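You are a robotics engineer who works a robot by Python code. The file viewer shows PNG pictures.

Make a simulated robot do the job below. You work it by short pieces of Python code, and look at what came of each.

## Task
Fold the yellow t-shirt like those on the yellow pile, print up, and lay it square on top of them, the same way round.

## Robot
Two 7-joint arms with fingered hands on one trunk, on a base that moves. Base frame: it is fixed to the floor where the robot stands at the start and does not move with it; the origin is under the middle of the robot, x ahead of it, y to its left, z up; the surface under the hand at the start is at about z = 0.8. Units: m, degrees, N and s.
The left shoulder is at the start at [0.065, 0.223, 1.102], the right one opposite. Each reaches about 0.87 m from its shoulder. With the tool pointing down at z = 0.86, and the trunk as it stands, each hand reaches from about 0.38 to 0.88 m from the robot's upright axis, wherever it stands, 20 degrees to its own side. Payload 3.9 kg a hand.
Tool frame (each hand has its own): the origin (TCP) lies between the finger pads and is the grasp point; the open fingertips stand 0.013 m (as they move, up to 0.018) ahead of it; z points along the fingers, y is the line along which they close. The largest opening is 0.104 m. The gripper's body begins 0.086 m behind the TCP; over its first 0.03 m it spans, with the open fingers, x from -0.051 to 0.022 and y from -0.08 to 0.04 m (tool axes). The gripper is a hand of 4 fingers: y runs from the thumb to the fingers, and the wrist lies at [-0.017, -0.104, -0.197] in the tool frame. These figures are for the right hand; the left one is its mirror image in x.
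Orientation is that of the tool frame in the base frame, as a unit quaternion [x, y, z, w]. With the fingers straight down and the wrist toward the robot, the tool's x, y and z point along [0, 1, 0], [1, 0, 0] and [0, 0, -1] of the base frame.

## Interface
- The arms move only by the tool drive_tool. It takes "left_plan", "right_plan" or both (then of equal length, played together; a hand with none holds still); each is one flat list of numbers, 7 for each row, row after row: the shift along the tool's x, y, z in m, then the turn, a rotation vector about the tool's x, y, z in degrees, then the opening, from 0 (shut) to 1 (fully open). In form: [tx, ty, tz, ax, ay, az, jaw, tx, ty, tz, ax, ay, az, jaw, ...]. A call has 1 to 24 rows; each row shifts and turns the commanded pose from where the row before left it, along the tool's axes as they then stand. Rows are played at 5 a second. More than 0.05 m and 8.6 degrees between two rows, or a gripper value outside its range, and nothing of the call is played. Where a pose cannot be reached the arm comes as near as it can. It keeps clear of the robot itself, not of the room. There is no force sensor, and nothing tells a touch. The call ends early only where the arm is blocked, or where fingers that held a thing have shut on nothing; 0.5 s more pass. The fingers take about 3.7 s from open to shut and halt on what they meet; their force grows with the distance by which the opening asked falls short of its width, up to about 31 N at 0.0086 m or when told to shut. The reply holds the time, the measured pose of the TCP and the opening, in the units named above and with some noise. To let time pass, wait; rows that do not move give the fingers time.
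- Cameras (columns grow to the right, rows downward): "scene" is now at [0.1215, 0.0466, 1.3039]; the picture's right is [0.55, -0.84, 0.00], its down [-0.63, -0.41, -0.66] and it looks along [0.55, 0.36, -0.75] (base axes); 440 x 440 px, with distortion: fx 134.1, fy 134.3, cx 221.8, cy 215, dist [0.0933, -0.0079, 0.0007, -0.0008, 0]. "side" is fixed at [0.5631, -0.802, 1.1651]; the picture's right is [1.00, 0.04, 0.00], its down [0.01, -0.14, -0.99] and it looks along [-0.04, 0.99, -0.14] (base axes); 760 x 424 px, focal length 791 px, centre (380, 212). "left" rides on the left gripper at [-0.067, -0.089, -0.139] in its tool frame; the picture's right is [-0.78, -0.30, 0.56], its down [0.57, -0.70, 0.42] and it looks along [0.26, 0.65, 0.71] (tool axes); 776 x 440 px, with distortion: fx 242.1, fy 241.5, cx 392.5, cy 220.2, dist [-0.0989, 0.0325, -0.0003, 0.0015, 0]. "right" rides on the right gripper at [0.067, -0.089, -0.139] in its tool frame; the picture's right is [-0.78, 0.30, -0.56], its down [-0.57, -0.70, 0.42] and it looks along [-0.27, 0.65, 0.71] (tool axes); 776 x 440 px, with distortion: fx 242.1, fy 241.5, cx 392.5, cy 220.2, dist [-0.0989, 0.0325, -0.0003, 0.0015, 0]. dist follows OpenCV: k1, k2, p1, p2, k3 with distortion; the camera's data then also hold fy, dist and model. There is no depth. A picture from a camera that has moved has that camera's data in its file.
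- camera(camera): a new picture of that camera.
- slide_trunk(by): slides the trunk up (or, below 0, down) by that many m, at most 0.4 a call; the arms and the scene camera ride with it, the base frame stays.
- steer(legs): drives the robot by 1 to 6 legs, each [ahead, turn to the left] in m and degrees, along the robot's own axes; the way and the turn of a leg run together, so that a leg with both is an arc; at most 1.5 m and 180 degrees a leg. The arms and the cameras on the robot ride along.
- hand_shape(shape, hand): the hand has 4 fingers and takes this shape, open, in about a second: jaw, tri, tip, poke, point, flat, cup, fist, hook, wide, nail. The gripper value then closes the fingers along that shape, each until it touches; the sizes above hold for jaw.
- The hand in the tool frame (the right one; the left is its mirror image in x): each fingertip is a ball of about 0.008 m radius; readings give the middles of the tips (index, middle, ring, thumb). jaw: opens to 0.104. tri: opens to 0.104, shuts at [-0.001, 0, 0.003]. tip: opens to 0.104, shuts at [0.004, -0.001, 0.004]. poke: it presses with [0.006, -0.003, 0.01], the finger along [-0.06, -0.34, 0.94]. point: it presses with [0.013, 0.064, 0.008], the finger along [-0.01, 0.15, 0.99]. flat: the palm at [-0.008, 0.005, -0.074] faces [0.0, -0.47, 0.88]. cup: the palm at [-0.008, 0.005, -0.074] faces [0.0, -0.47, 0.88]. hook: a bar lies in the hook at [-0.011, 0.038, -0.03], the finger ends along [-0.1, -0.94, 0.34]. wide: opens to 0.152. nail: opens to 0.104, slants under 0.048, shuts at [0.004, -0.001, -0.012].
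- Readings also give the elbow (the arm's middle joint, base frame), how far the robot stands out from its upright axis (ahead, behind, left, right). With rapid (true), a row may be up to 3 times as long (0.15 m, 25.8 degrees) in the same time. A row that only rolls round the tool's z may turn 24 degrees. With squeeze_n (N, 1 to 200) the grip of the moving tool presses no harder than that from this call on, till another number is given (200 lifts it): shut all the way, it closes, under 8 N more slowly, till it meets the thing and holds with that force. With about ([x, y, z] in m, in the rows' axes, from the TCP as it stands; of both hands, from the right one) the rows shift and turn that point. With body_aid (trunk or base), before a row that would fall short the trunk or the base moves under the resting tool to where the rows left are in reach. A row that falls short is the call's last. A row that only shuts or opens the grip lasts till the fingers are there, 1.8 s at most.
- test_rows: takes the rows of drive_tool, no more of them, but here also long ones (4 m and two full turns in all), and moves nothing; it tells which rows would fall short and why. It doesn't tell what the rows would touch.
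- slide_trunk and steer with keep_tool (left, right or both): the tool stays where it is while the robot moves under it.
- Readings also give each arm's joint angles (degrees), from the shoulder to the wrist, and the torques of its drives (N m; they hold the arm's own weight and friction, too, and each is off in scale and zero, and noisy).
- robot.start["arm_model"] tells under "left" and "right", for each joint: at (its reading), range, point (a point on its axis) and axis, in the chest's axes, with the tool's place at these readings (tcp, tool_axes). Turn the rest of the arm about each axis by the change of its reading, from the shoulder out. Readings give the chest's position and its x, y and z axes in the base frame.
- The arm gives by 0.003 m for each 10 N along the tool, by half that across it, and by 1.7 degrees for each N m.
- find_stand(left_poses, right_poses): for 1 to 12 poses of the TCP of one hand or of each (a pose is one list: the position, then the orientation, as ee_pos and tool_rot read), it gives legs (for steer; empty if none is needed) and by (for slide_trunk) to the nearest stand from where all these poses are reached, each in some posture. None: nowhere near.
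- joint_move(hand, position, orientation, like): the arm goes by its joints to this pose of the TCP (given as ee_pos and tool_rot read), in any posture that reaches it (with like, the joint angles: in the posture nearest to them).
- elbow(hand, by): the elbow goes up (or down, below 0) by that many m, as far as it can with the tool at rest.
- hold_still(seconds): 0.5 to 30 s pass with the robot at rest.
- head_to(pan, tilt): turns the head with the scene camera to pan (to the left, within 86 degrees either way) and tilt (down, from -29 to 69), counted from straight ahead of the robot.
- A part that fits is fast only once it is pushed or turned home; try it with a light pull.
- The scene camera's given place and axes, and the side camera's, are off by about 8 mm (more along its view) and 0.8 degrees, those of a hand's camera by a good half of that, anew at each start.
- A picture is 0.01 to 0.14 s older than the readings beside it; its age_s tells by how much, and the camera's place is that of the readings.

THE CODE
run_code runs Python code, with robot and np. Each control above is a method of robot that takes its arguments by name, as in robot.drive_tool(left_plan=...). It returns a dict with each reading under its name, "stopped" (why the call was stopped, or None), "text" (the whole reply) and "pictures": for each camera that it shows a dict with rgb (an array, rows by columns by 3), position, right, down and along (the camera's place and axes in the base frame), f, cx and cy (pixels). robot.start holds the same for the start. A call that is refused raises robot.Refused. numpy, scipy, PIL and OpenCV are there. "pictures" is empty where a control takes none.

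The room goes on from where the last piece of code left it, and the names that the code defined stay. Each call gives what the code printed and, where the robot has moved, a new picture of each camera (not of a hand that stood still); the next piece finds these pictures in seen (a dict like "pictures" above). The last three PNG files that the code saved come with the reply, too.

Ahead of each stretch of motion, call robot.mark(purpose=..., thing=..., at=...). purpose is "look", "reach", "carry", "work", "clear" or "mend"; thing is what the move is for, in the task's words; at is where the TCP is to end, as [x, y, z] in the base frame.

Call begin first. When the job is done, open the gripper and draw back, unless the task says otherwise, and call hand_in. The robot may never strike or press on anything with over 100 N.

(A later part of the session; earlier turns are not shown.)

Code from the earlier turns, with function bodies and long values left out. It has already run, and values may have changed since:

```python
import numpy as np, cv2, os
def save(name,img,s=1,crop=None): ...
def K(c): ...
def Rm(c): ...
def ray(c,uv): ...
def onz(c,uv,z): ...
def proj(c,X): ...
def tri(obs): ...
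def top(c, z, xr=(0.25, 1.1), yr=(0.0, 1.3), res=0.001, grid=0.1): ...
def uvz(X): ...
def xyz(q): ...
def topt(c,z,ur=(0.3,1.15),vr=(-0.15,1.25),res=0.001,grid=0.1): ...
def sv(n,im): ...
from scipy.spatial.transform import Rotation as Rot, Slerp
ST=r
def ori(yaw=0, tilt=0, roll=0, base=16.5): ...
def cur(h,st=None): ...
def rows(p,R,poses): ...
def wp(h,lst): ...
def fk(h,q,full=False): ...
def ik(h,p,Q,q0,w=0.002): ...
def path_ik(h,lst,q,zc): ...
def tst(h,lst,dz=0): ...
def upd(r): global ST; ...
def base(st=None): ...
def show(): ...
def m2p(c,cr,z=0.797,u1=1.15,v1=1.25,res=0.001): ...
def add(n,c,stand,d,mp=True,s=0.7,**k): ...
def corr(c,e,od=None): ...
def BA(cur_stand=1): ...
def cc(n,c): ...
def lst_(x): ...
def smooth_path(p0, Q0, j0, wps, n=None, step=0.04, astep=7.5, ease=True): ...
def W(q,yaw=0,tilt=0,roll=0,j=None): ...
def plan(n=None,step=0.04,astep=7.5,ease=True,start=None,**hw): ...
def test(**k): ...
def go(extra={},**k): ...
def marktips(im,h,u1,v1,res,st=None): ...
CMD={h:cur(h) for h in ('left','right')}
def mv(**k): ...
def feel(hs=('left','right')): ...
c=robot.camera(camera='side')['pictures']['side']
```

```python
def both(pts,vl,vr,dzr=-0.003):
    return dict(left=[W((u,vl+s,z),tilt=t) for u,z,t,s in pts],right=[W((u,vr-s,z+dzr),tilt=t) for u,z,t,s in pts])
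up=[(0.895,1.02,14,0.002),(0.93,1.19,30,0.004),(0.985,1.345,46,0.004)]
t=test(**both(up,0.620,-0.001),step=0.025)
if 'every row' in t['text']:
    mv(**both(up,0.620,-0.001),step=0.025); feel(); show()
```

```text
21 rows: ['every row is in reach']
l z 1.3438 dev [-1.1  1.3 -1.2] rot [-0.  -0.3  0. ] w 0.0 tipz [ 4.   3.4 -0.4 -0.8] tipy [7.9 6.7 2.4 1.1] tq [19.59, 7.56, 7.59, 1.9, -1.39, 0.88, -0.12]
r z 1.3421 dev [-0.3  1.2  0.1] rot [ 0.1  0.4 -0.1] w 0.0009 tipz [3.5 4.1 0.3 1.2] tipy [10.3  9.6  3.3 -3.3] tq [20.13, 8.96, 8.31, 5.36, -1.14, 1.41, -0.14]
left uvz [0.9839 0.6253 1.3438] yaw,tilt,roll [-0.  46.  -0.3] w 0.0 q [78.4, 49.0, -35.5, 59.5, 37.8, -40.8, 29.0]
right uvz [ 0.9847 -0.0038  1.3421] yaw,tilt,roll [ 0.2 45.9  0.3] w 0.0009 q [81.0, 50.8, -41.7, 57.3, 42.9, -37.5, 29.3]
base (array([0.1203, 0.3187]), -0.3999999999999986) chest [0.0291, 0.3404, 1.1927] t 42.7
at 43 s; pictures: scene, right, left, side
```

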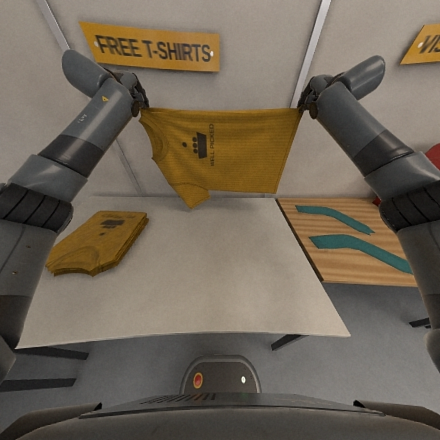

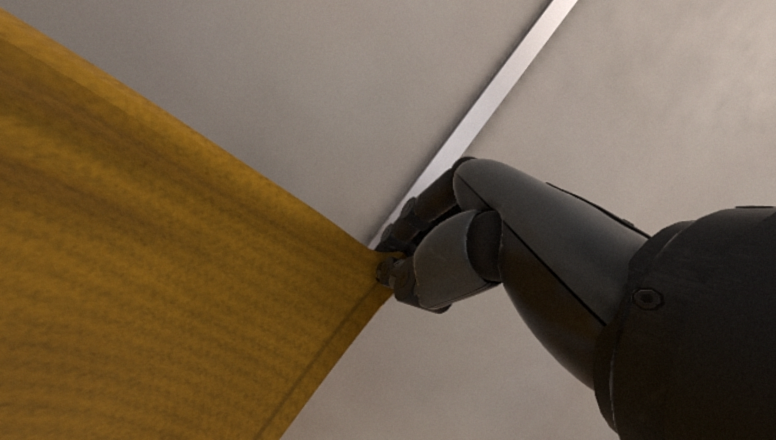

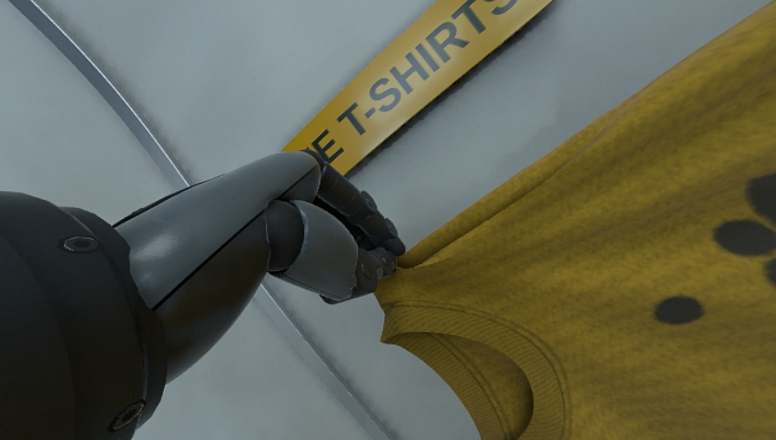

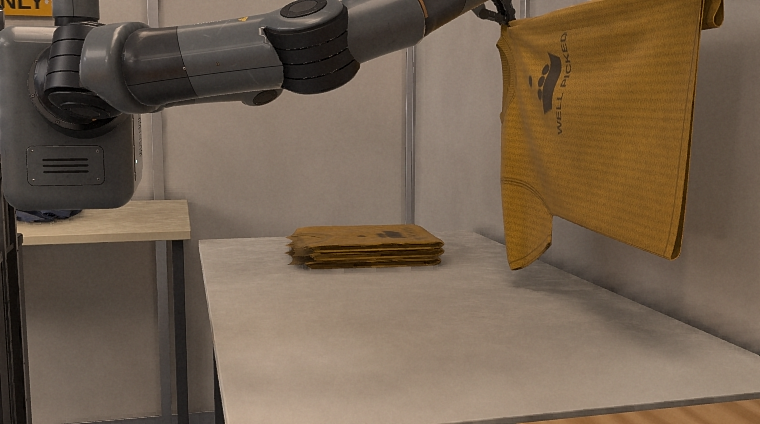

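```python
robot.mark(purpose="work",thing="yellow t-shirt, lay it print down with the first side folded",at=lst_(xyz([0.425,0.624,0.826])))
dn=[(0.955,1.318,45,0.004),(0.915,1.295,44,0.004),(0.70,1.088,38,0.003)]
t=test(**both(dn,0.620,-0.001),step=0.022)
if 'every row' in t['text']:
    mv(**both(dn,0.620,-0.001),step=0.022); feel(); show()
dn2=[(0.45,0.84,30,0.002),(0.425,0.828,30,0.002)]
t=test(**both(dn2,0.620,-0.001),step=0.022)
```

```text
20 rows: ['every row is in reach']
l z 1.0875 dev [-0.5 -0.5 -0.5] rot [-0.1 -0.3  0.1] w 0.0 tipz [ 4.   4.1 -0.4 -0.9] tipy [7.9 5.8 2.4 2. ] tq [7.19, 7.92, 9.06, 2.26, -1.3, 0.32, -0.09]
r z 1.0847 dev [-0.2 -0.  -0.3] rot [-0.2  0.  -0.2] w 0.0007 tipz [3.5 4.1 0.3 1.2] tipy [10.3  9.6  3.3 -3.3] tq [8.13, 9.93, 9.39, 4.76, -0.85, 0.45, -0.16]
left uvz [0.6995 0.6225 1.0875] yaw,tilt,roll [-0.2 38.1 -0.2] w 0.0 q [-6.2, 68.6, -2.0, 134.2, 9.6, -46.4, 61.9]
right uvz [ 0.6998 -0.004   1.0847] yaw,tilt,roll [ 0.2 38.2 -0.1] w 0.0007 q [-8.9, 78.6, -2.5, 131.5, 6.7, -39.8, 72.8]
base (array([0.1203, 0.3187]), -0.3999999999999986) chest [0.029, 0.34, 1.1919] t 48.4
20 rows: ['every row is in reach']
at 49 s; pictures: scene, right, left, side
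```

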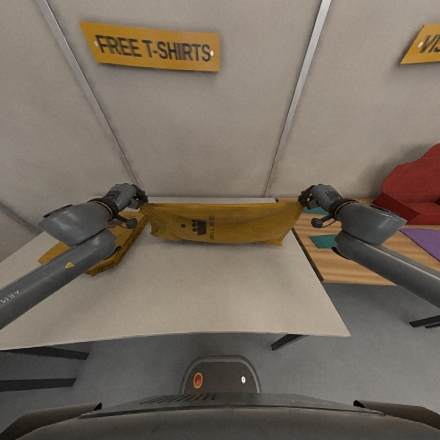

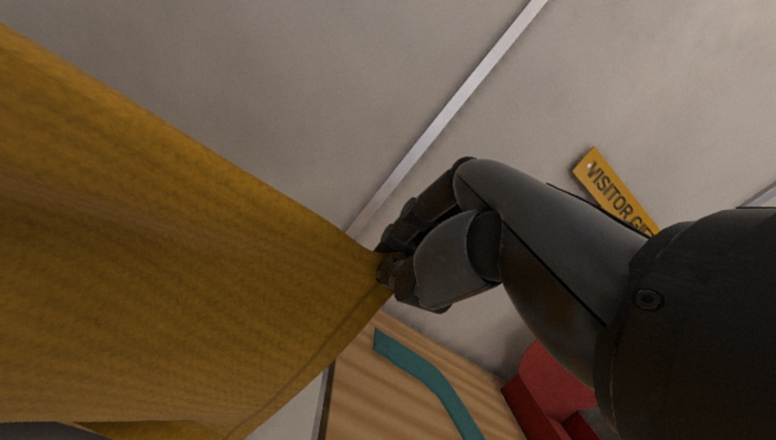

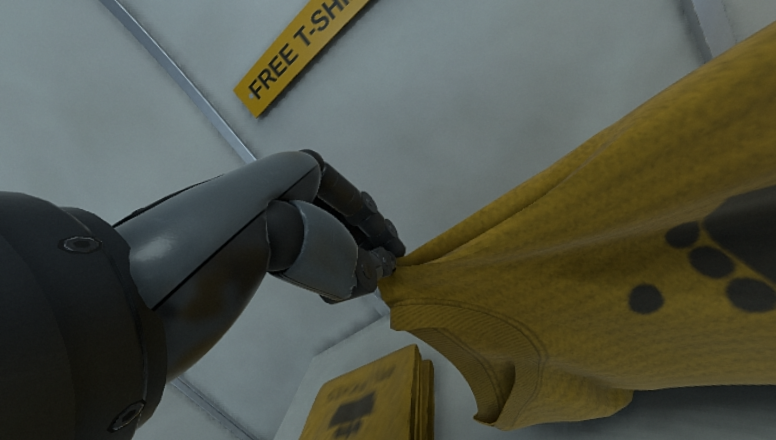

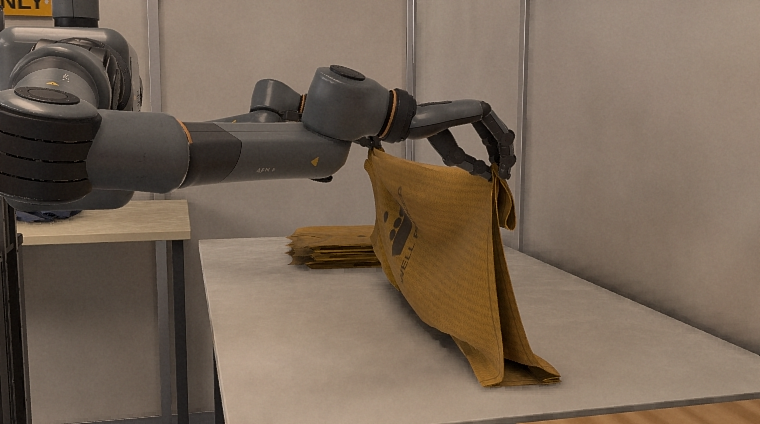

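```python
save('a.png',seen['side']['rgb'],4,(340,130,620,410))
save('b.png',seen['scene']['rgb'],6,(120,175,330,265))
```

```text
at 49 s; pictures: a.png, b.png
```

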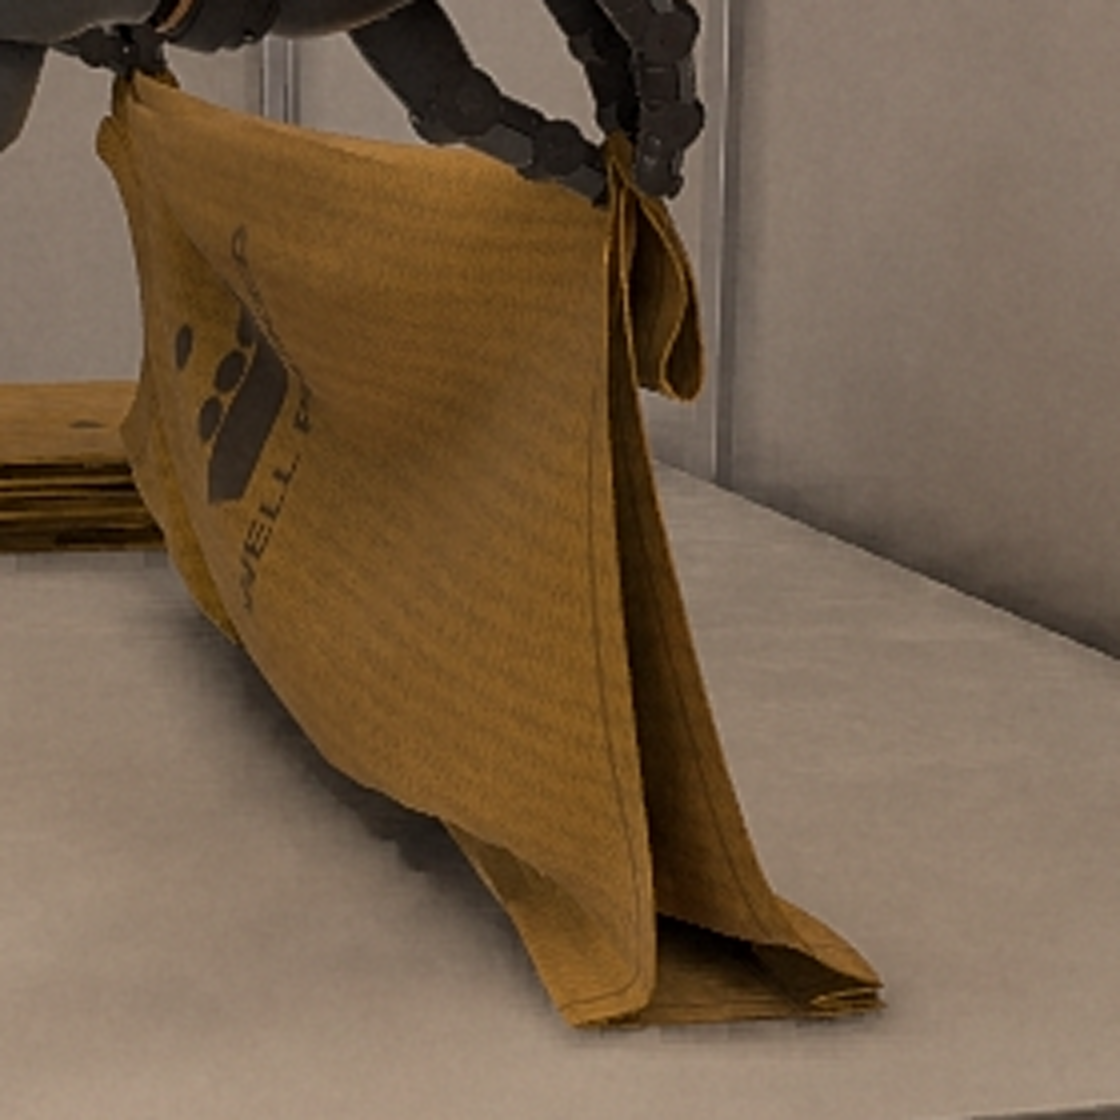

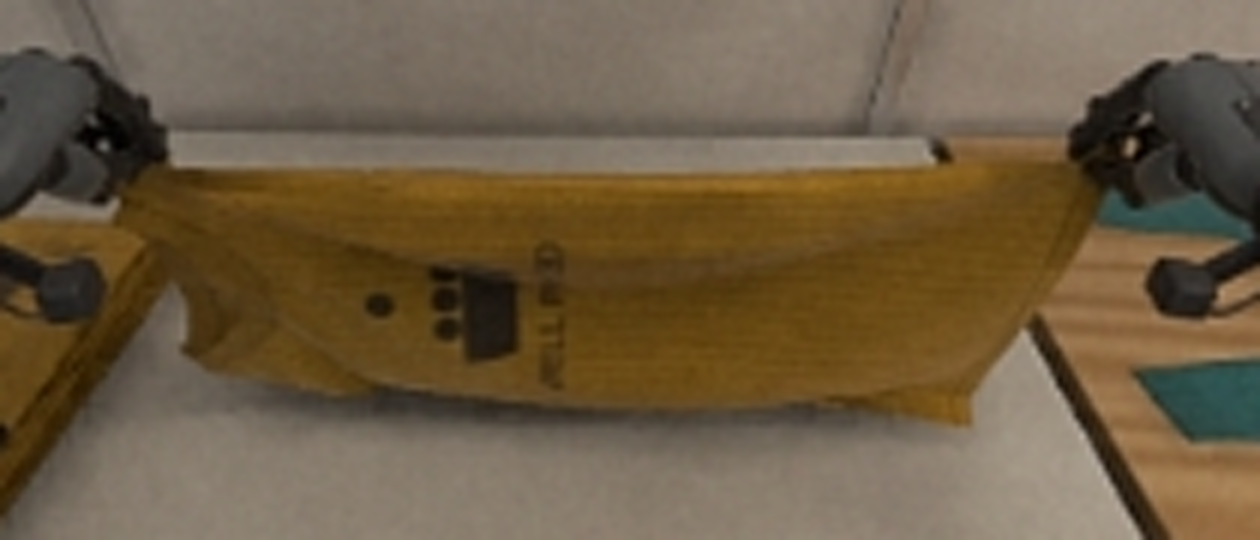

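```python
dn2=[(0.58,0.995,34,0.004),(0.455,0.865,30,0.004),(0.41,0.835,30,0.004)]
t=test(**both(dn2,0.620,-0.001),step=0.022)
if 'every row' in t['text']:
    mv(**both(dn2,0.620,-0.001),step=0.022); feel(); show()
pic={n:robot.camera(camera=n)['pictures'][n] for n in ('scene','side')}
sv('a.png',topt(cc('scene',pic['scene']),0.806))
save('b.png',pic['side']['rgb'],3,(180,220,620,424))
```

```text
20 rows: ["left hand would fall short: row 19, 20 (row 19: the arm would meet the robot's body; short by 0.007 m and 0.0 degrees; another posture of the arm reaches the last pose; with body_aid the robot looks for a place from which the rows are in reach)"]
at 49 s; pictures: scene, side, a.png, b.png
```

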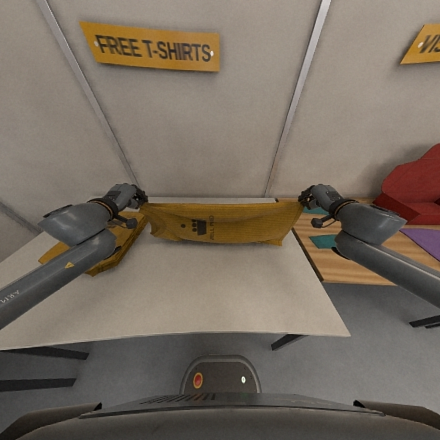

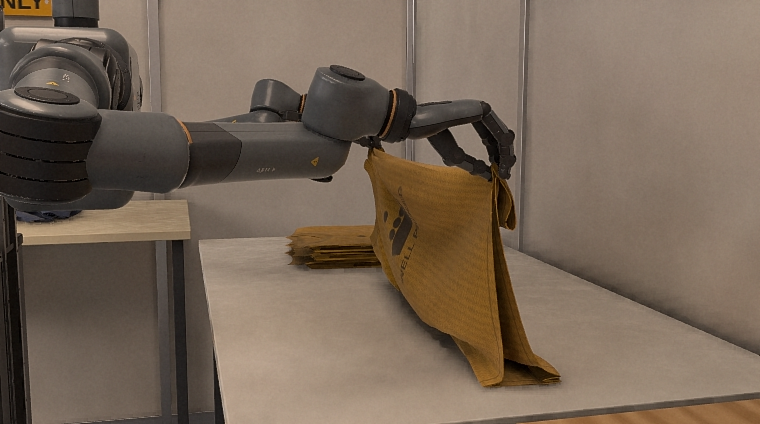

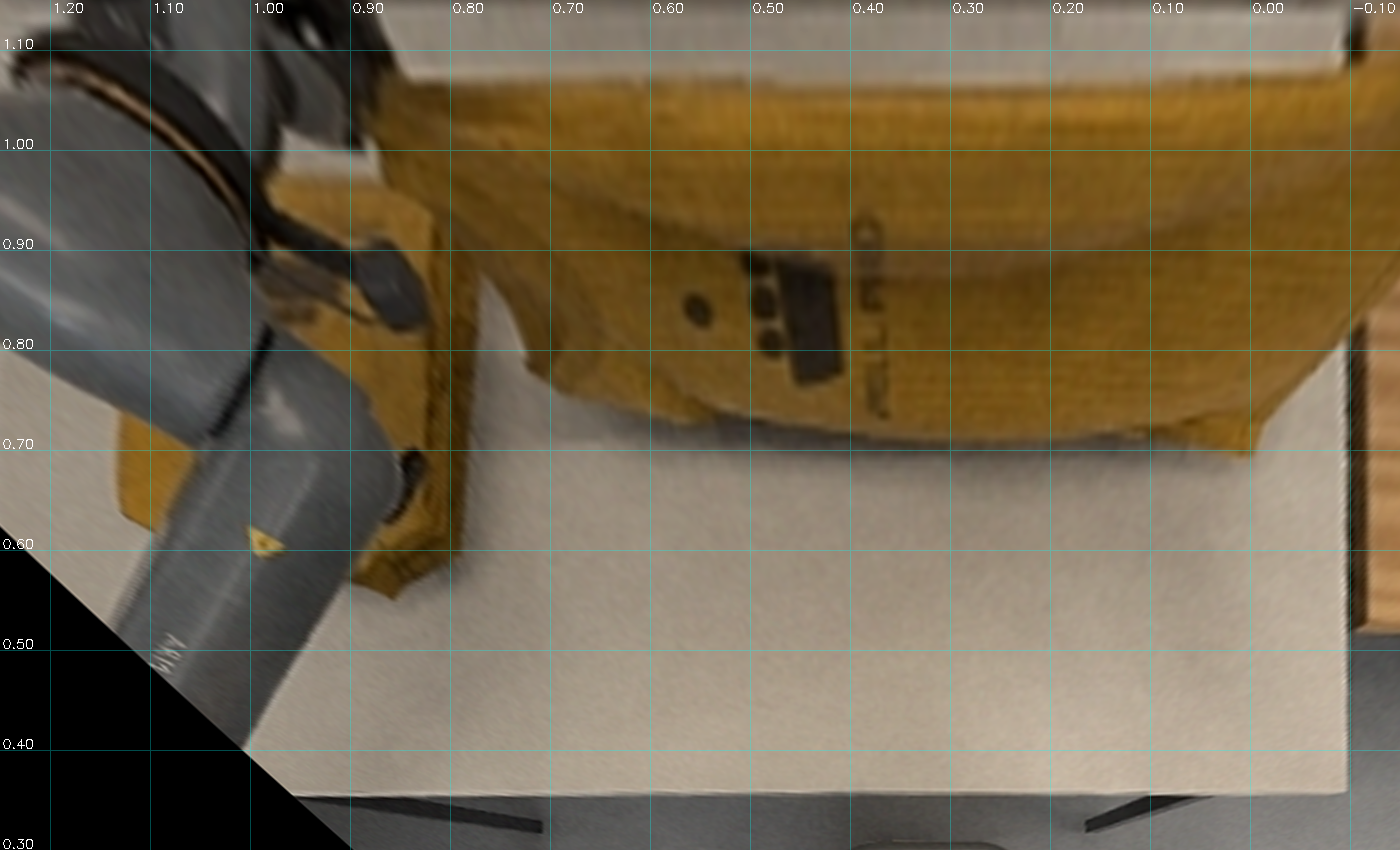

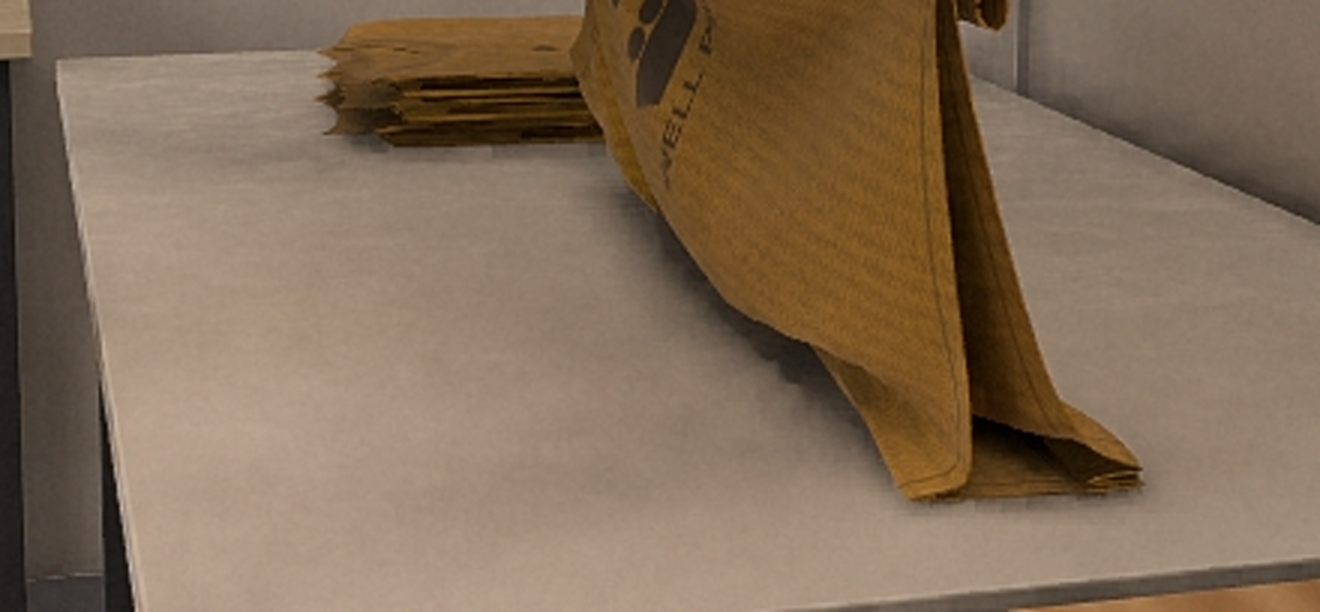

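```python
for tl in (24,18,12):
    dn2=[(0.58,0.995,33,0.004),(0.455,0.865,tl+2,0.004),(0.41,0.835,tl,0.004)]
    t=test(**both(dn2,0.620,-0.001),step=0.022)
    if 'every row' in t['text']:
        mv(**both(dn2,0.620,-0.001),step=0.022); feel(); show(); break
def look(z=0.806,ur=(0.3,1.1),vr=(-0.15,0.85),crop=(180,220,620,424)):
    global pic
    pic={}
    for n in ('scene','side'):
        cs=[robot.camera(camera=n)['pictures'][n] for i in range(2)]
        pic[n]=dict(cs[-1]); pic[n]['rgb']=np.mean([c['rgb'].astype(float) for c in cs],0).astype(np.uint8)
    sv('a.png',topt(cc('scene',pic['scene']),z,ur,vr,res=0.0008,grid=0.05))
    save('b.png',pic['side']['rgb'],3,crop)
look()
```

```text
20 rows: ['left hand would fall short: row 18, 19, 20 (row 18: joint 1 at its end (1 is at the shoulder); short by 0.016 m and 1.0 degrees; another posture of the arm reaches the last pose; with body_aid the robot looks for a place from which the rows are in reach)', 'right hand would fall short: row 18, 19, 20 (row 18: joint 1 at its end (1 is at the shoulder); short by 0.005 m and 0.0 degrees; another posture of the arm reaches the last pose; with body_aid the robot looks for a place from which the rows are in reach)']
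20 rows: ['left hand would fall short: row 19, 20 (row 19: joint 1, 4 at its end (1 is at the shoulder); short by 0.017 m and 1.0 degrees; another posture of the arm reaches the last pose; with body_aid the robot looks for a place from which the rows are in reach)', 'right hand would fall short: row 19, 20 (row 19: joint 1, 4 at its end (1 is at the shoulder); short by 0.009 m and 0.0 degrees; another posture of the arm reaches the last pose; with body_aid the robot looks for a place from which the rows are in reach)']
20 rows: ['left hand would fall short: row 18, 19 (row 18: joint 1, 4 at its end (1 is at the shoulder); short by 0.011 m and 0.0 degrees; another posture of the arm reaches the last pose; with body_aid the robot looks for a place from which the rows are in reach)', 'right hand would fall short: row 19 (row 19: joint 1, 4 at its end (1 is at the shoulder); short by 0.009 m and 0.0 degrees; another posture of the arm reaches the last pose; with body_aid the robot looks for a place from which the rows are in reach)']
at 49 s; pictures: scene, side, a.png, b.png
```

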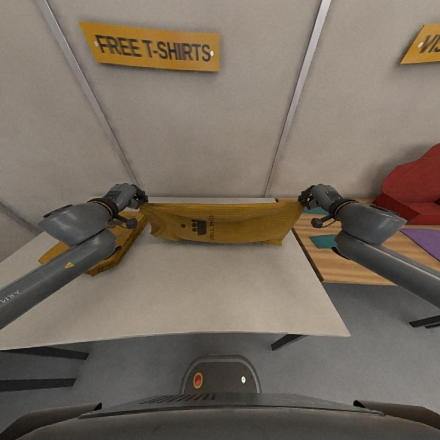

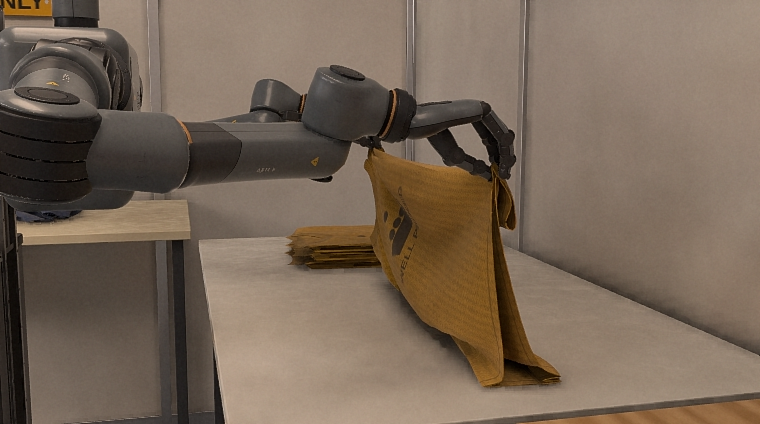

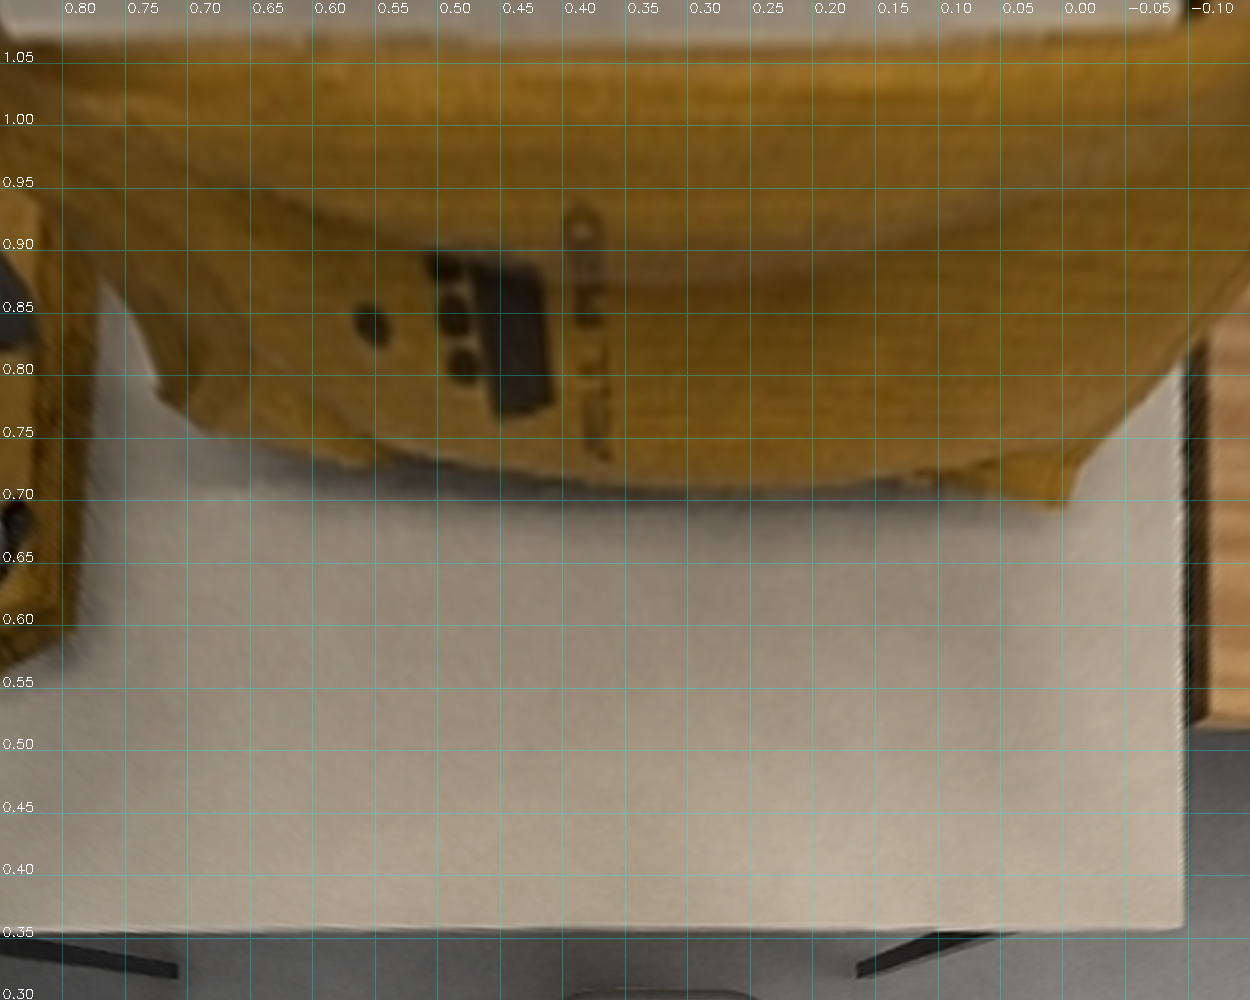

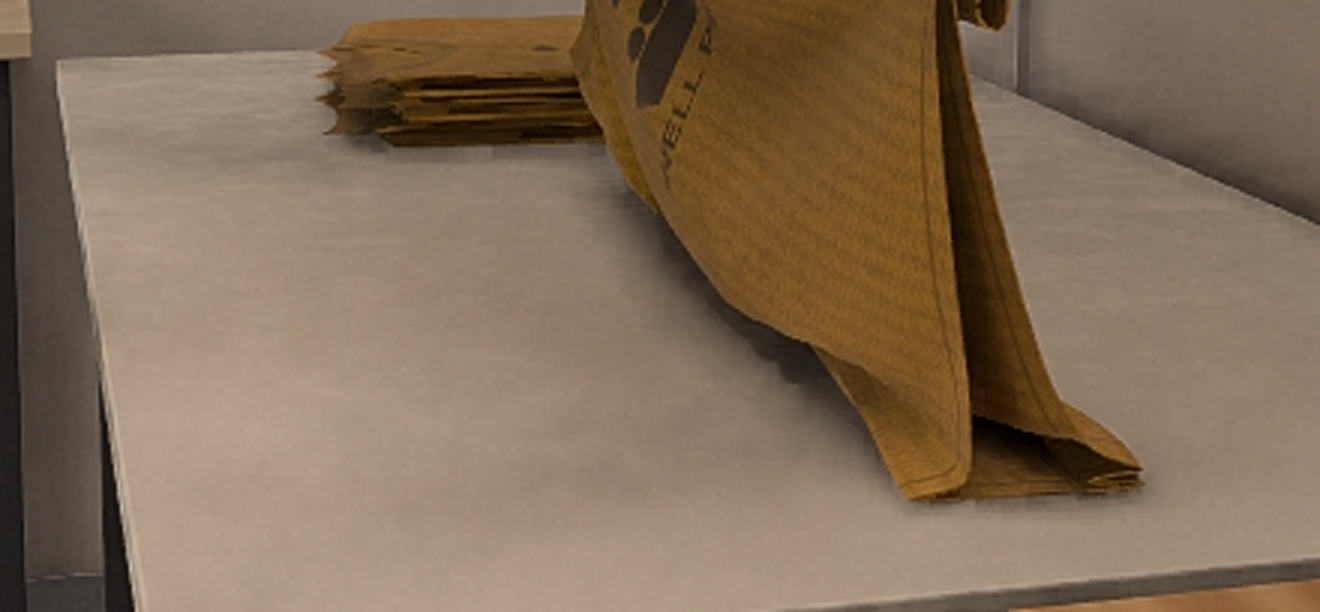

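```python
def ride(r,old):
    # carry the commanded poses along with the chest
    c0=np.array(old['chest position']);A0=np.array(old['chest axes']).T;c1=np.array(r['chest position']);A1=np.array(r['chest axes']).T
    M=Rot.from_matrix(A1@A0.T)
    for h in CMD: CMD[h]=(M.apply(CMD[h][0]-c0)+c1,M*CMD[h][1])
old=ST; r=upd(robot.steer(legs=[[-0.05,0]])); ride(r,old); feel(); show()
CMD={h:cur(h) for h in CMD}
for tl,ue in ((30,0.385),(30,0.395),(33,0.40)):
    dn2=[(0.55,0.99,33,0.004),(0.43,0.855,tl,0.004),(ue,0.832,tl,0.004)]
    t=test(**both(dn2,0.620,-0.001),step=0.022)
    if 'every row' in t['text']:
        mv(**both(dn2,0.620,-0.001),step=0.022); feel(); show(); break
look()
```

```text
l z 1.0868 dev [-0.7 -0.6 -0.3] rot [-0.1 -0.2  0.1] w 0.0 tipz [ 4.   2.7 -0.4 -0.9] tipy [7.9 5.4 2.4 2. ] tq [7.02, 7.49, 9.22, 2.45, -1.35, 0.35, -0.08]
r z 1.0836 dev [-0.1 -0.3 -0.6] rot [-0.2 -0.1 -0.1] w 0.0007 tipz [3.5 4.1 0.3 1.2] tipy [10.3  9.6  3.3 -3.3] tq [7.84, 9.02, 9.7, 4.93, -0.89, 0.55, -0.2]
left uvz [0.6508 0.623  1.0868] yaw,tilt,roll [-0.1 38.  -0.1] w 0.0 q [-6.2, 68.6, -2.0, 134.2, 9.6, -46.4, 61.9]
right uvz [ 0.6513 -0.0037  1.0836] yaw,tilt,roll [ 0.2 38.1 -0.2] w 0.0007 q [-8.9, 78.7, -2.5, 131.5, 6.8, -39.9, 72.8]
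base (array([0.0744, 0.317 ]), -0.1999999999999993) chest [-0.0176, 0.3269, 1.1918] t 50.7
19 rows: ['every row is in reach']
l z 0.8326 dev [-1.1 -1.   0.6] rot [ 0.  -0.3  0. ] w 0.0 tipz [ 4.   2.7 -0.4 -0.9] tipy [7.9 5.4 2.4 2. ] tq [-4.67, 1.92, 2.43, 7.11, -0.67, 0.48, -0.05]
r z 0.8299 dev [-1.   0.3  0.9] rot [-0.1 -0.  -0.1] w 0.0007 tipz [3.5 4.1 0.3 1.2] tipy [10.3  9.6  3.3 -3.3] tq [-4.56, 3.27, 4.15, 10.46, -0.1, 0.81, -0.09]
left uvz [0.3839 0.623  0.8326] yaw,tilt,roll [-0.  30.  -0.3] w 0.0 q [-66.3, 19.9, -6.3, 134.1, -32.7, 0.0, 46.5]
right uvz [ 0.384  -0.0047  0.8299] yaw,tilt,roll [ 0.1 30.1 -0.1] w 0.0007 q [-64.5, 22.5, -3.2, 131.3, -37.1, 2.0, 54.4]
base (array([0.0744, 0.317 ]), -0.1999999999999993) chest [-0.0191, 0.3267, 1.1919] t 55.7
at 56 s; pictures: scene, right, left, side, a.png, b.png
```

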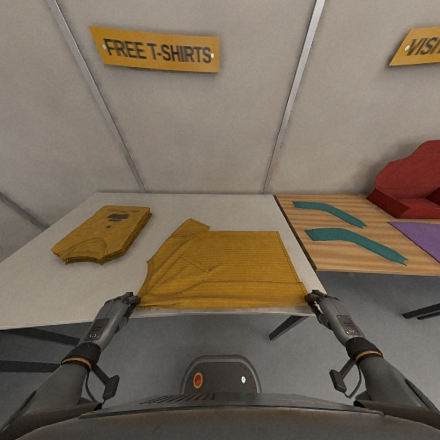

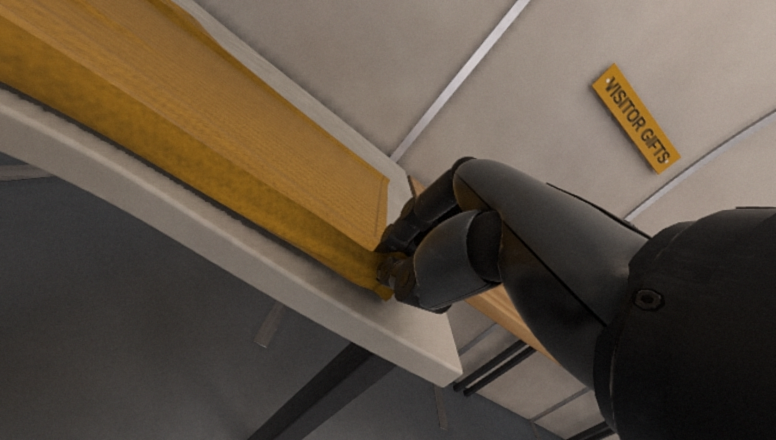

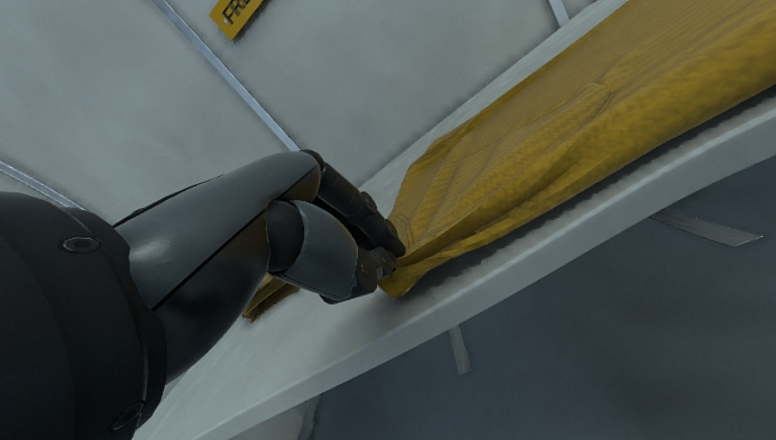

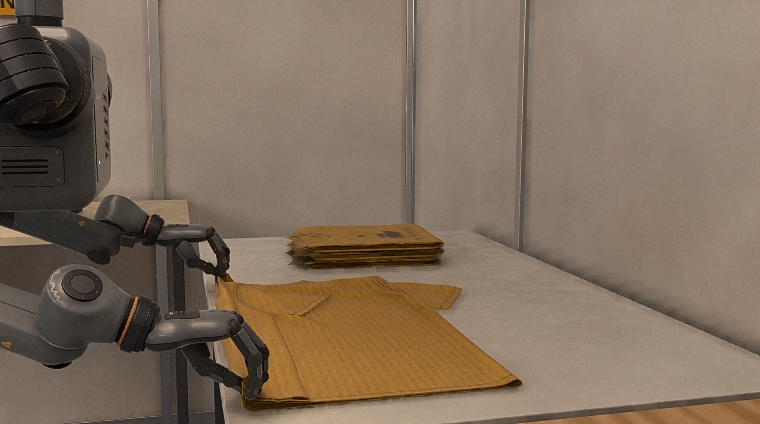

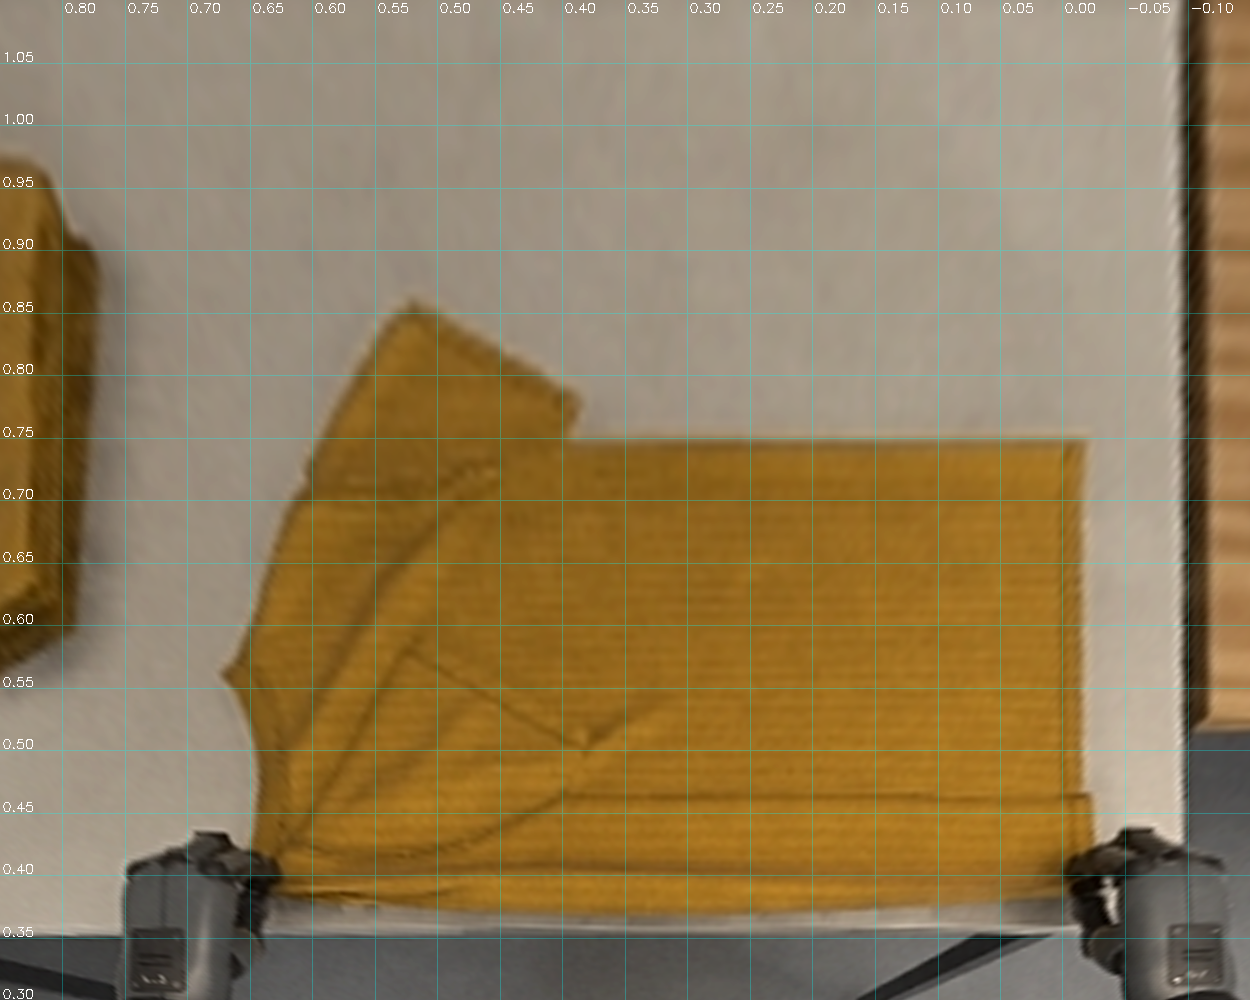

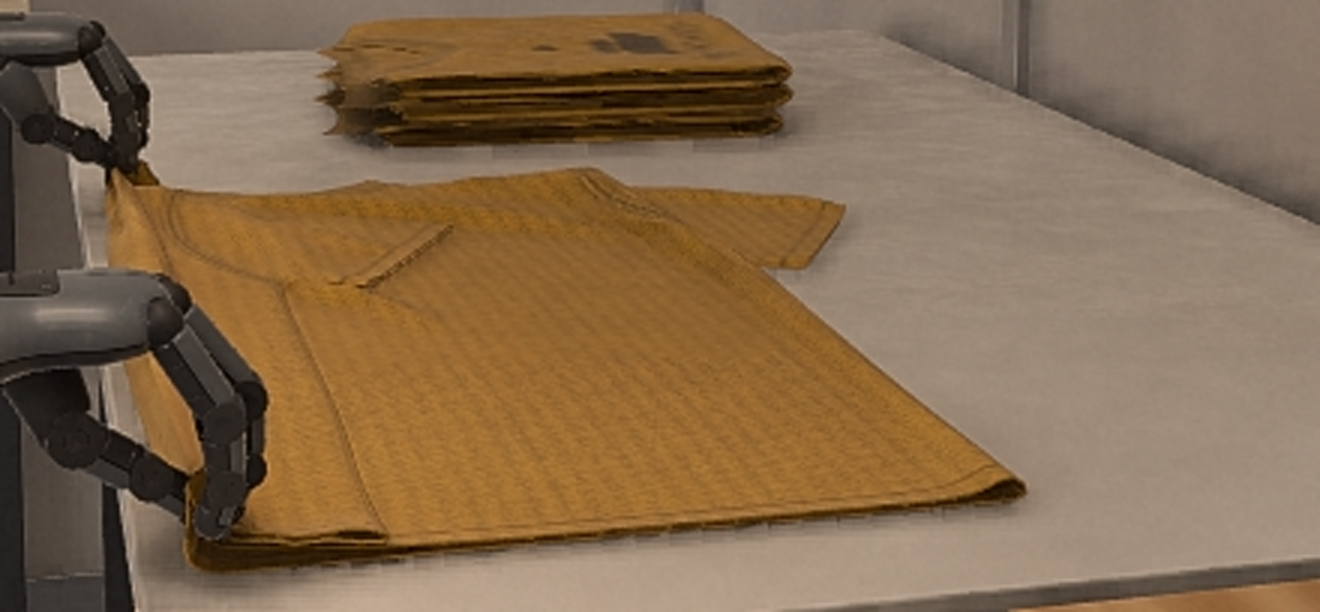

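```python
robot.mark(purpose="clear",thing="yellow t-shirt, first fold",at=lst_(xyz([0.45,0.66,0.89])))
A=dict(left=[W((0.389,0.623,0.826),tilt=30)],right=[W((0.389,-0.004,0.823),tilt=30)])
B=dict(left=[W((0.389,0.623,0.827),tilt=30,j=0.28)],right=[W((0.389,-0.004,0.824),tilt=30,j=0.28)])
C=dict(left=[W((0.392,0.665,0.84),tilt=30,j=0.35),W((0.46,0.665,0.885),tilt=26,j=0.45)],right=[W((0.392,-0.048,0.837),tilt=30,j=0.35),W((0.46,-0.048,0.885),tilt=26,j=0.45)])
t=test(left=A['left']+C['left'],right=A['right']+C['right'],step=0.015)
if 'every row' in t['text']:
    mv(**A,n=2); mv(**B,n=5,ease=False); feel()
    mv(**C,step=0.02); feel()
    look()
```

```text
12 rows: ['every row is in reach']
l z 0.8275 dev [-1.6 -0.2  0.5] rot [ 0.1 -0.3 -0.1] w 0.0288 tipz [ 3.4  4.2 -0.6  3.1] tipy [ 22.   22.4  22.3 -23.5] tq [-4.81, 1.19, 2.76, 7.24, -0.59, 0.62, -0.05]
r z 0.8252 dev [-1.4  0.4  1.2] rot [ 0.  -0.  -0.1] w 0.0306 tipz [3.4 4.2 1.3 2.6] tipy [ 23.2  23.   22.8 -23.4] tq [-5.41, 3.46, 3.54, 10.46, -0.15, 0.94, -0.07]
l z 0.8855 dev [-1.1 -1.1  0.5] rot [-0.1 -0.2 -0.2] w 0.046 tipz [3.9 3.6 0.  3.9] tipy [ 31.   31.   30.8 -31.4] tq [-1.91, 3.13, 5.14, 5.6, -0.92, 0.51, -0.07]
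r z 0.8862 dev [-0.7  0.7  1.2] rot [-0.1  0.2  0.1] w 0.0458 tipz [4.2 4.6 1.3 2.8] tipy [ 30.8  30.9  31.3 -32.9] tq [-0.81, 4.84, 6.55, 8.58, -0.52, 0.69, -0.15]
at 62 s; pictures: scene, right, left, side, a.png, b.png
```

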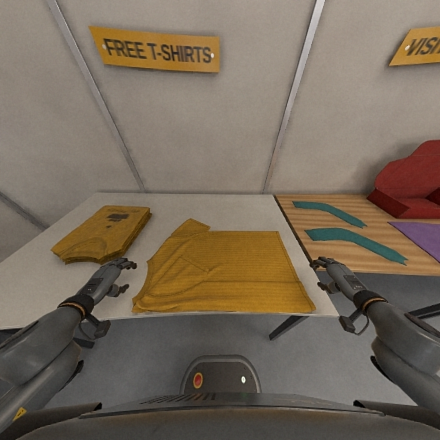

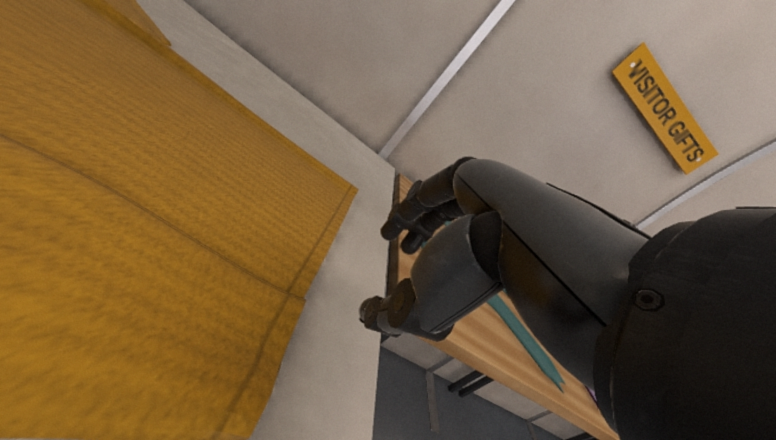

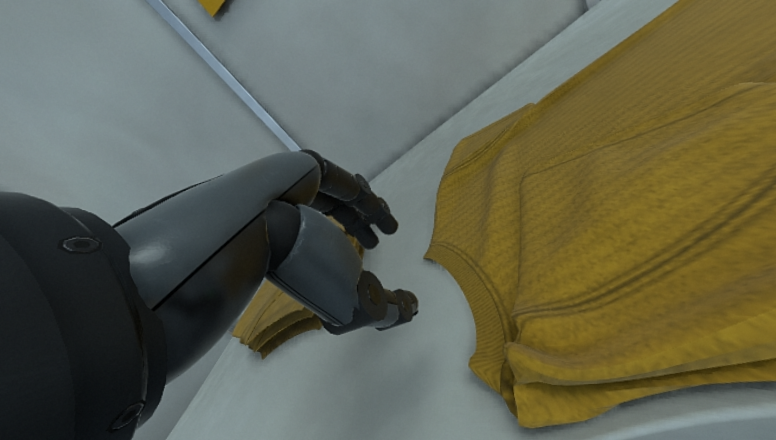

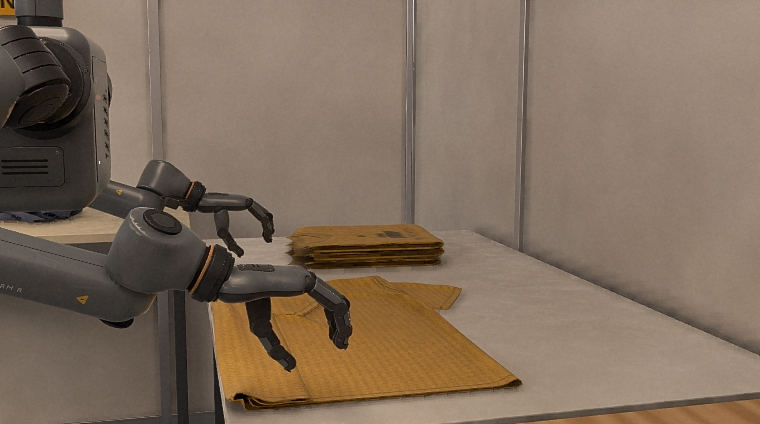

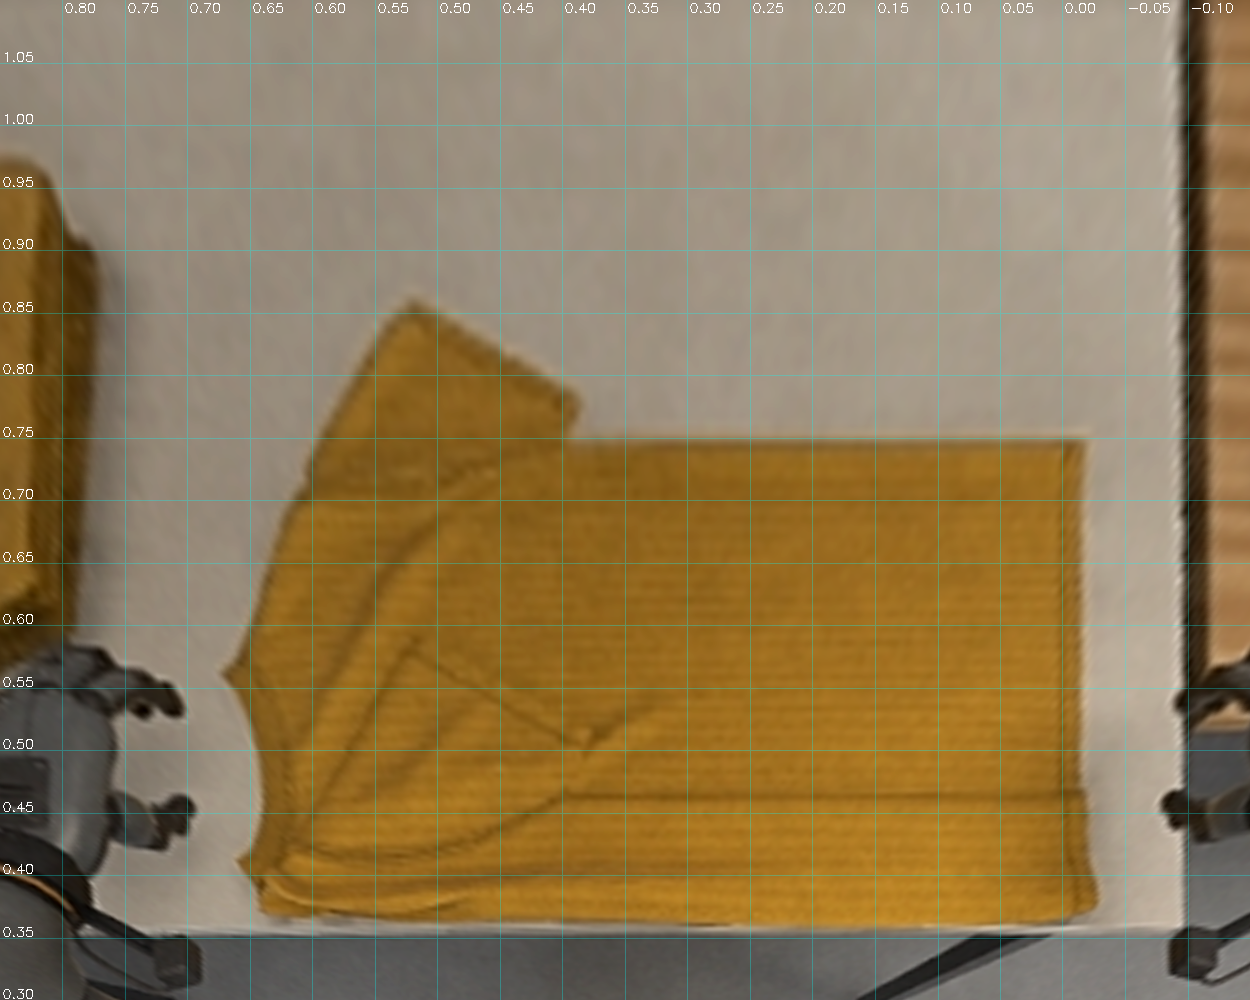

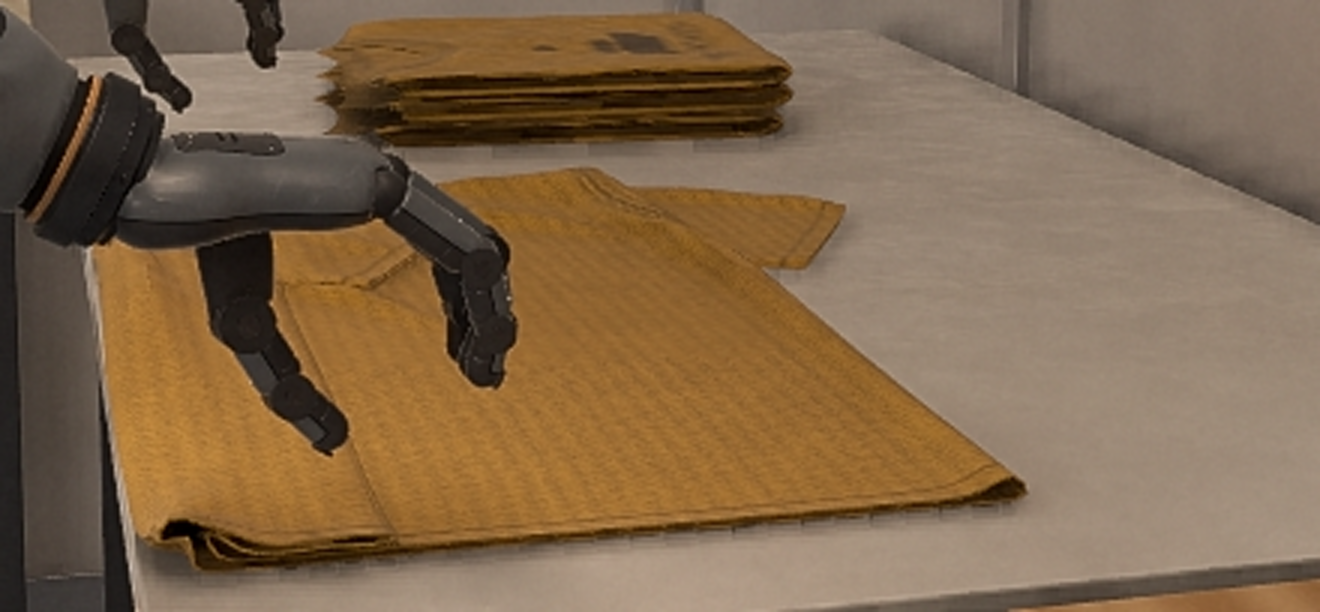

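```python
robot.mark(purpose="reach",thing="yellow t-shirt, far sleeve and hem corner",at=lst_(xyz([0.815,0.49,0.815])))
A=dict(left=[W((0.65,0.57,0.91),tilt=14,j=0.5),W((0.815,0.492,0.85),tilt=3,j=0.5)],right=[W((0.62,-0.02,0.90),tilt=14,j=0.5),W((0.722,0.003,0.85),tilt=3,j=0.5)])
t=test(**A)
if 'every row' in t['text']:
    mv(**A); feel(); show()
def handmaps(z=0.806,d=0.12,res=0.0004,name='a.png'):
    ims=[]
    for h in ('left','right'):
        c=robot.camera(camera=h)['pictures'][h]; q=uvz(cur(h)[0])
        ims.append(marktips(topt(cc(h,c),z,(q[0]-d,q[0]+d),(q[1]-d,q[1]+d),res,0.05),h,q[0]+d,q[1]+d,res)[:int(2*d/res)-1,:int(2*d/res)-1])
    sv(name,np.hstack(ims))
handmaps()
```

```text
13 rows: ['every row is in reach']
l z 0.8511 dev [-1.3 -0.6  1.1] rot [-0.2 -0.1  0.3] w 0.0511 tipz [4.1 4.  0.1 3.2] tipy [ 32.5  33.4  33.9 -34.3] tq [16.24, 5.17, 8.18, 3.94, -1.41, 0.58, 0.01]
r z 0.8516 dev [-0.9  1.   1.6] rot [-0.2 -0.2 -0. ] w 0.0506 tipz [3.3 4.1 0.1 2.8] tipy [ 33.3  34.7  34.3 -34.4] tq [14.31, 8.44, 9.68, 5.6, -1.08, 0.87, -0.17]
left uvz [0.8137 0.4914 0.8511] yaw,tilt,roll [-0.3  3.2 -0. ] w 0.0511 q [45.7, 34.1, -46.4, 73.4, 28.1, -57.1, 45.6]
right uvz [0.7211 0.004  0.8516] yaw,tilt,roll [ 0.   3.2 -0.2] w 0.0506 q [32.0, 63.2, -47.3, 97.7, 37.7, -48.9, 48.7]
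base (array([0.0744, 0.317 ]), -0.1999999999999993) chest [-0.0192, 0.3264, 1.192] t 65.2
at 65 s; pictures: scene, right, left, side, a.png
```

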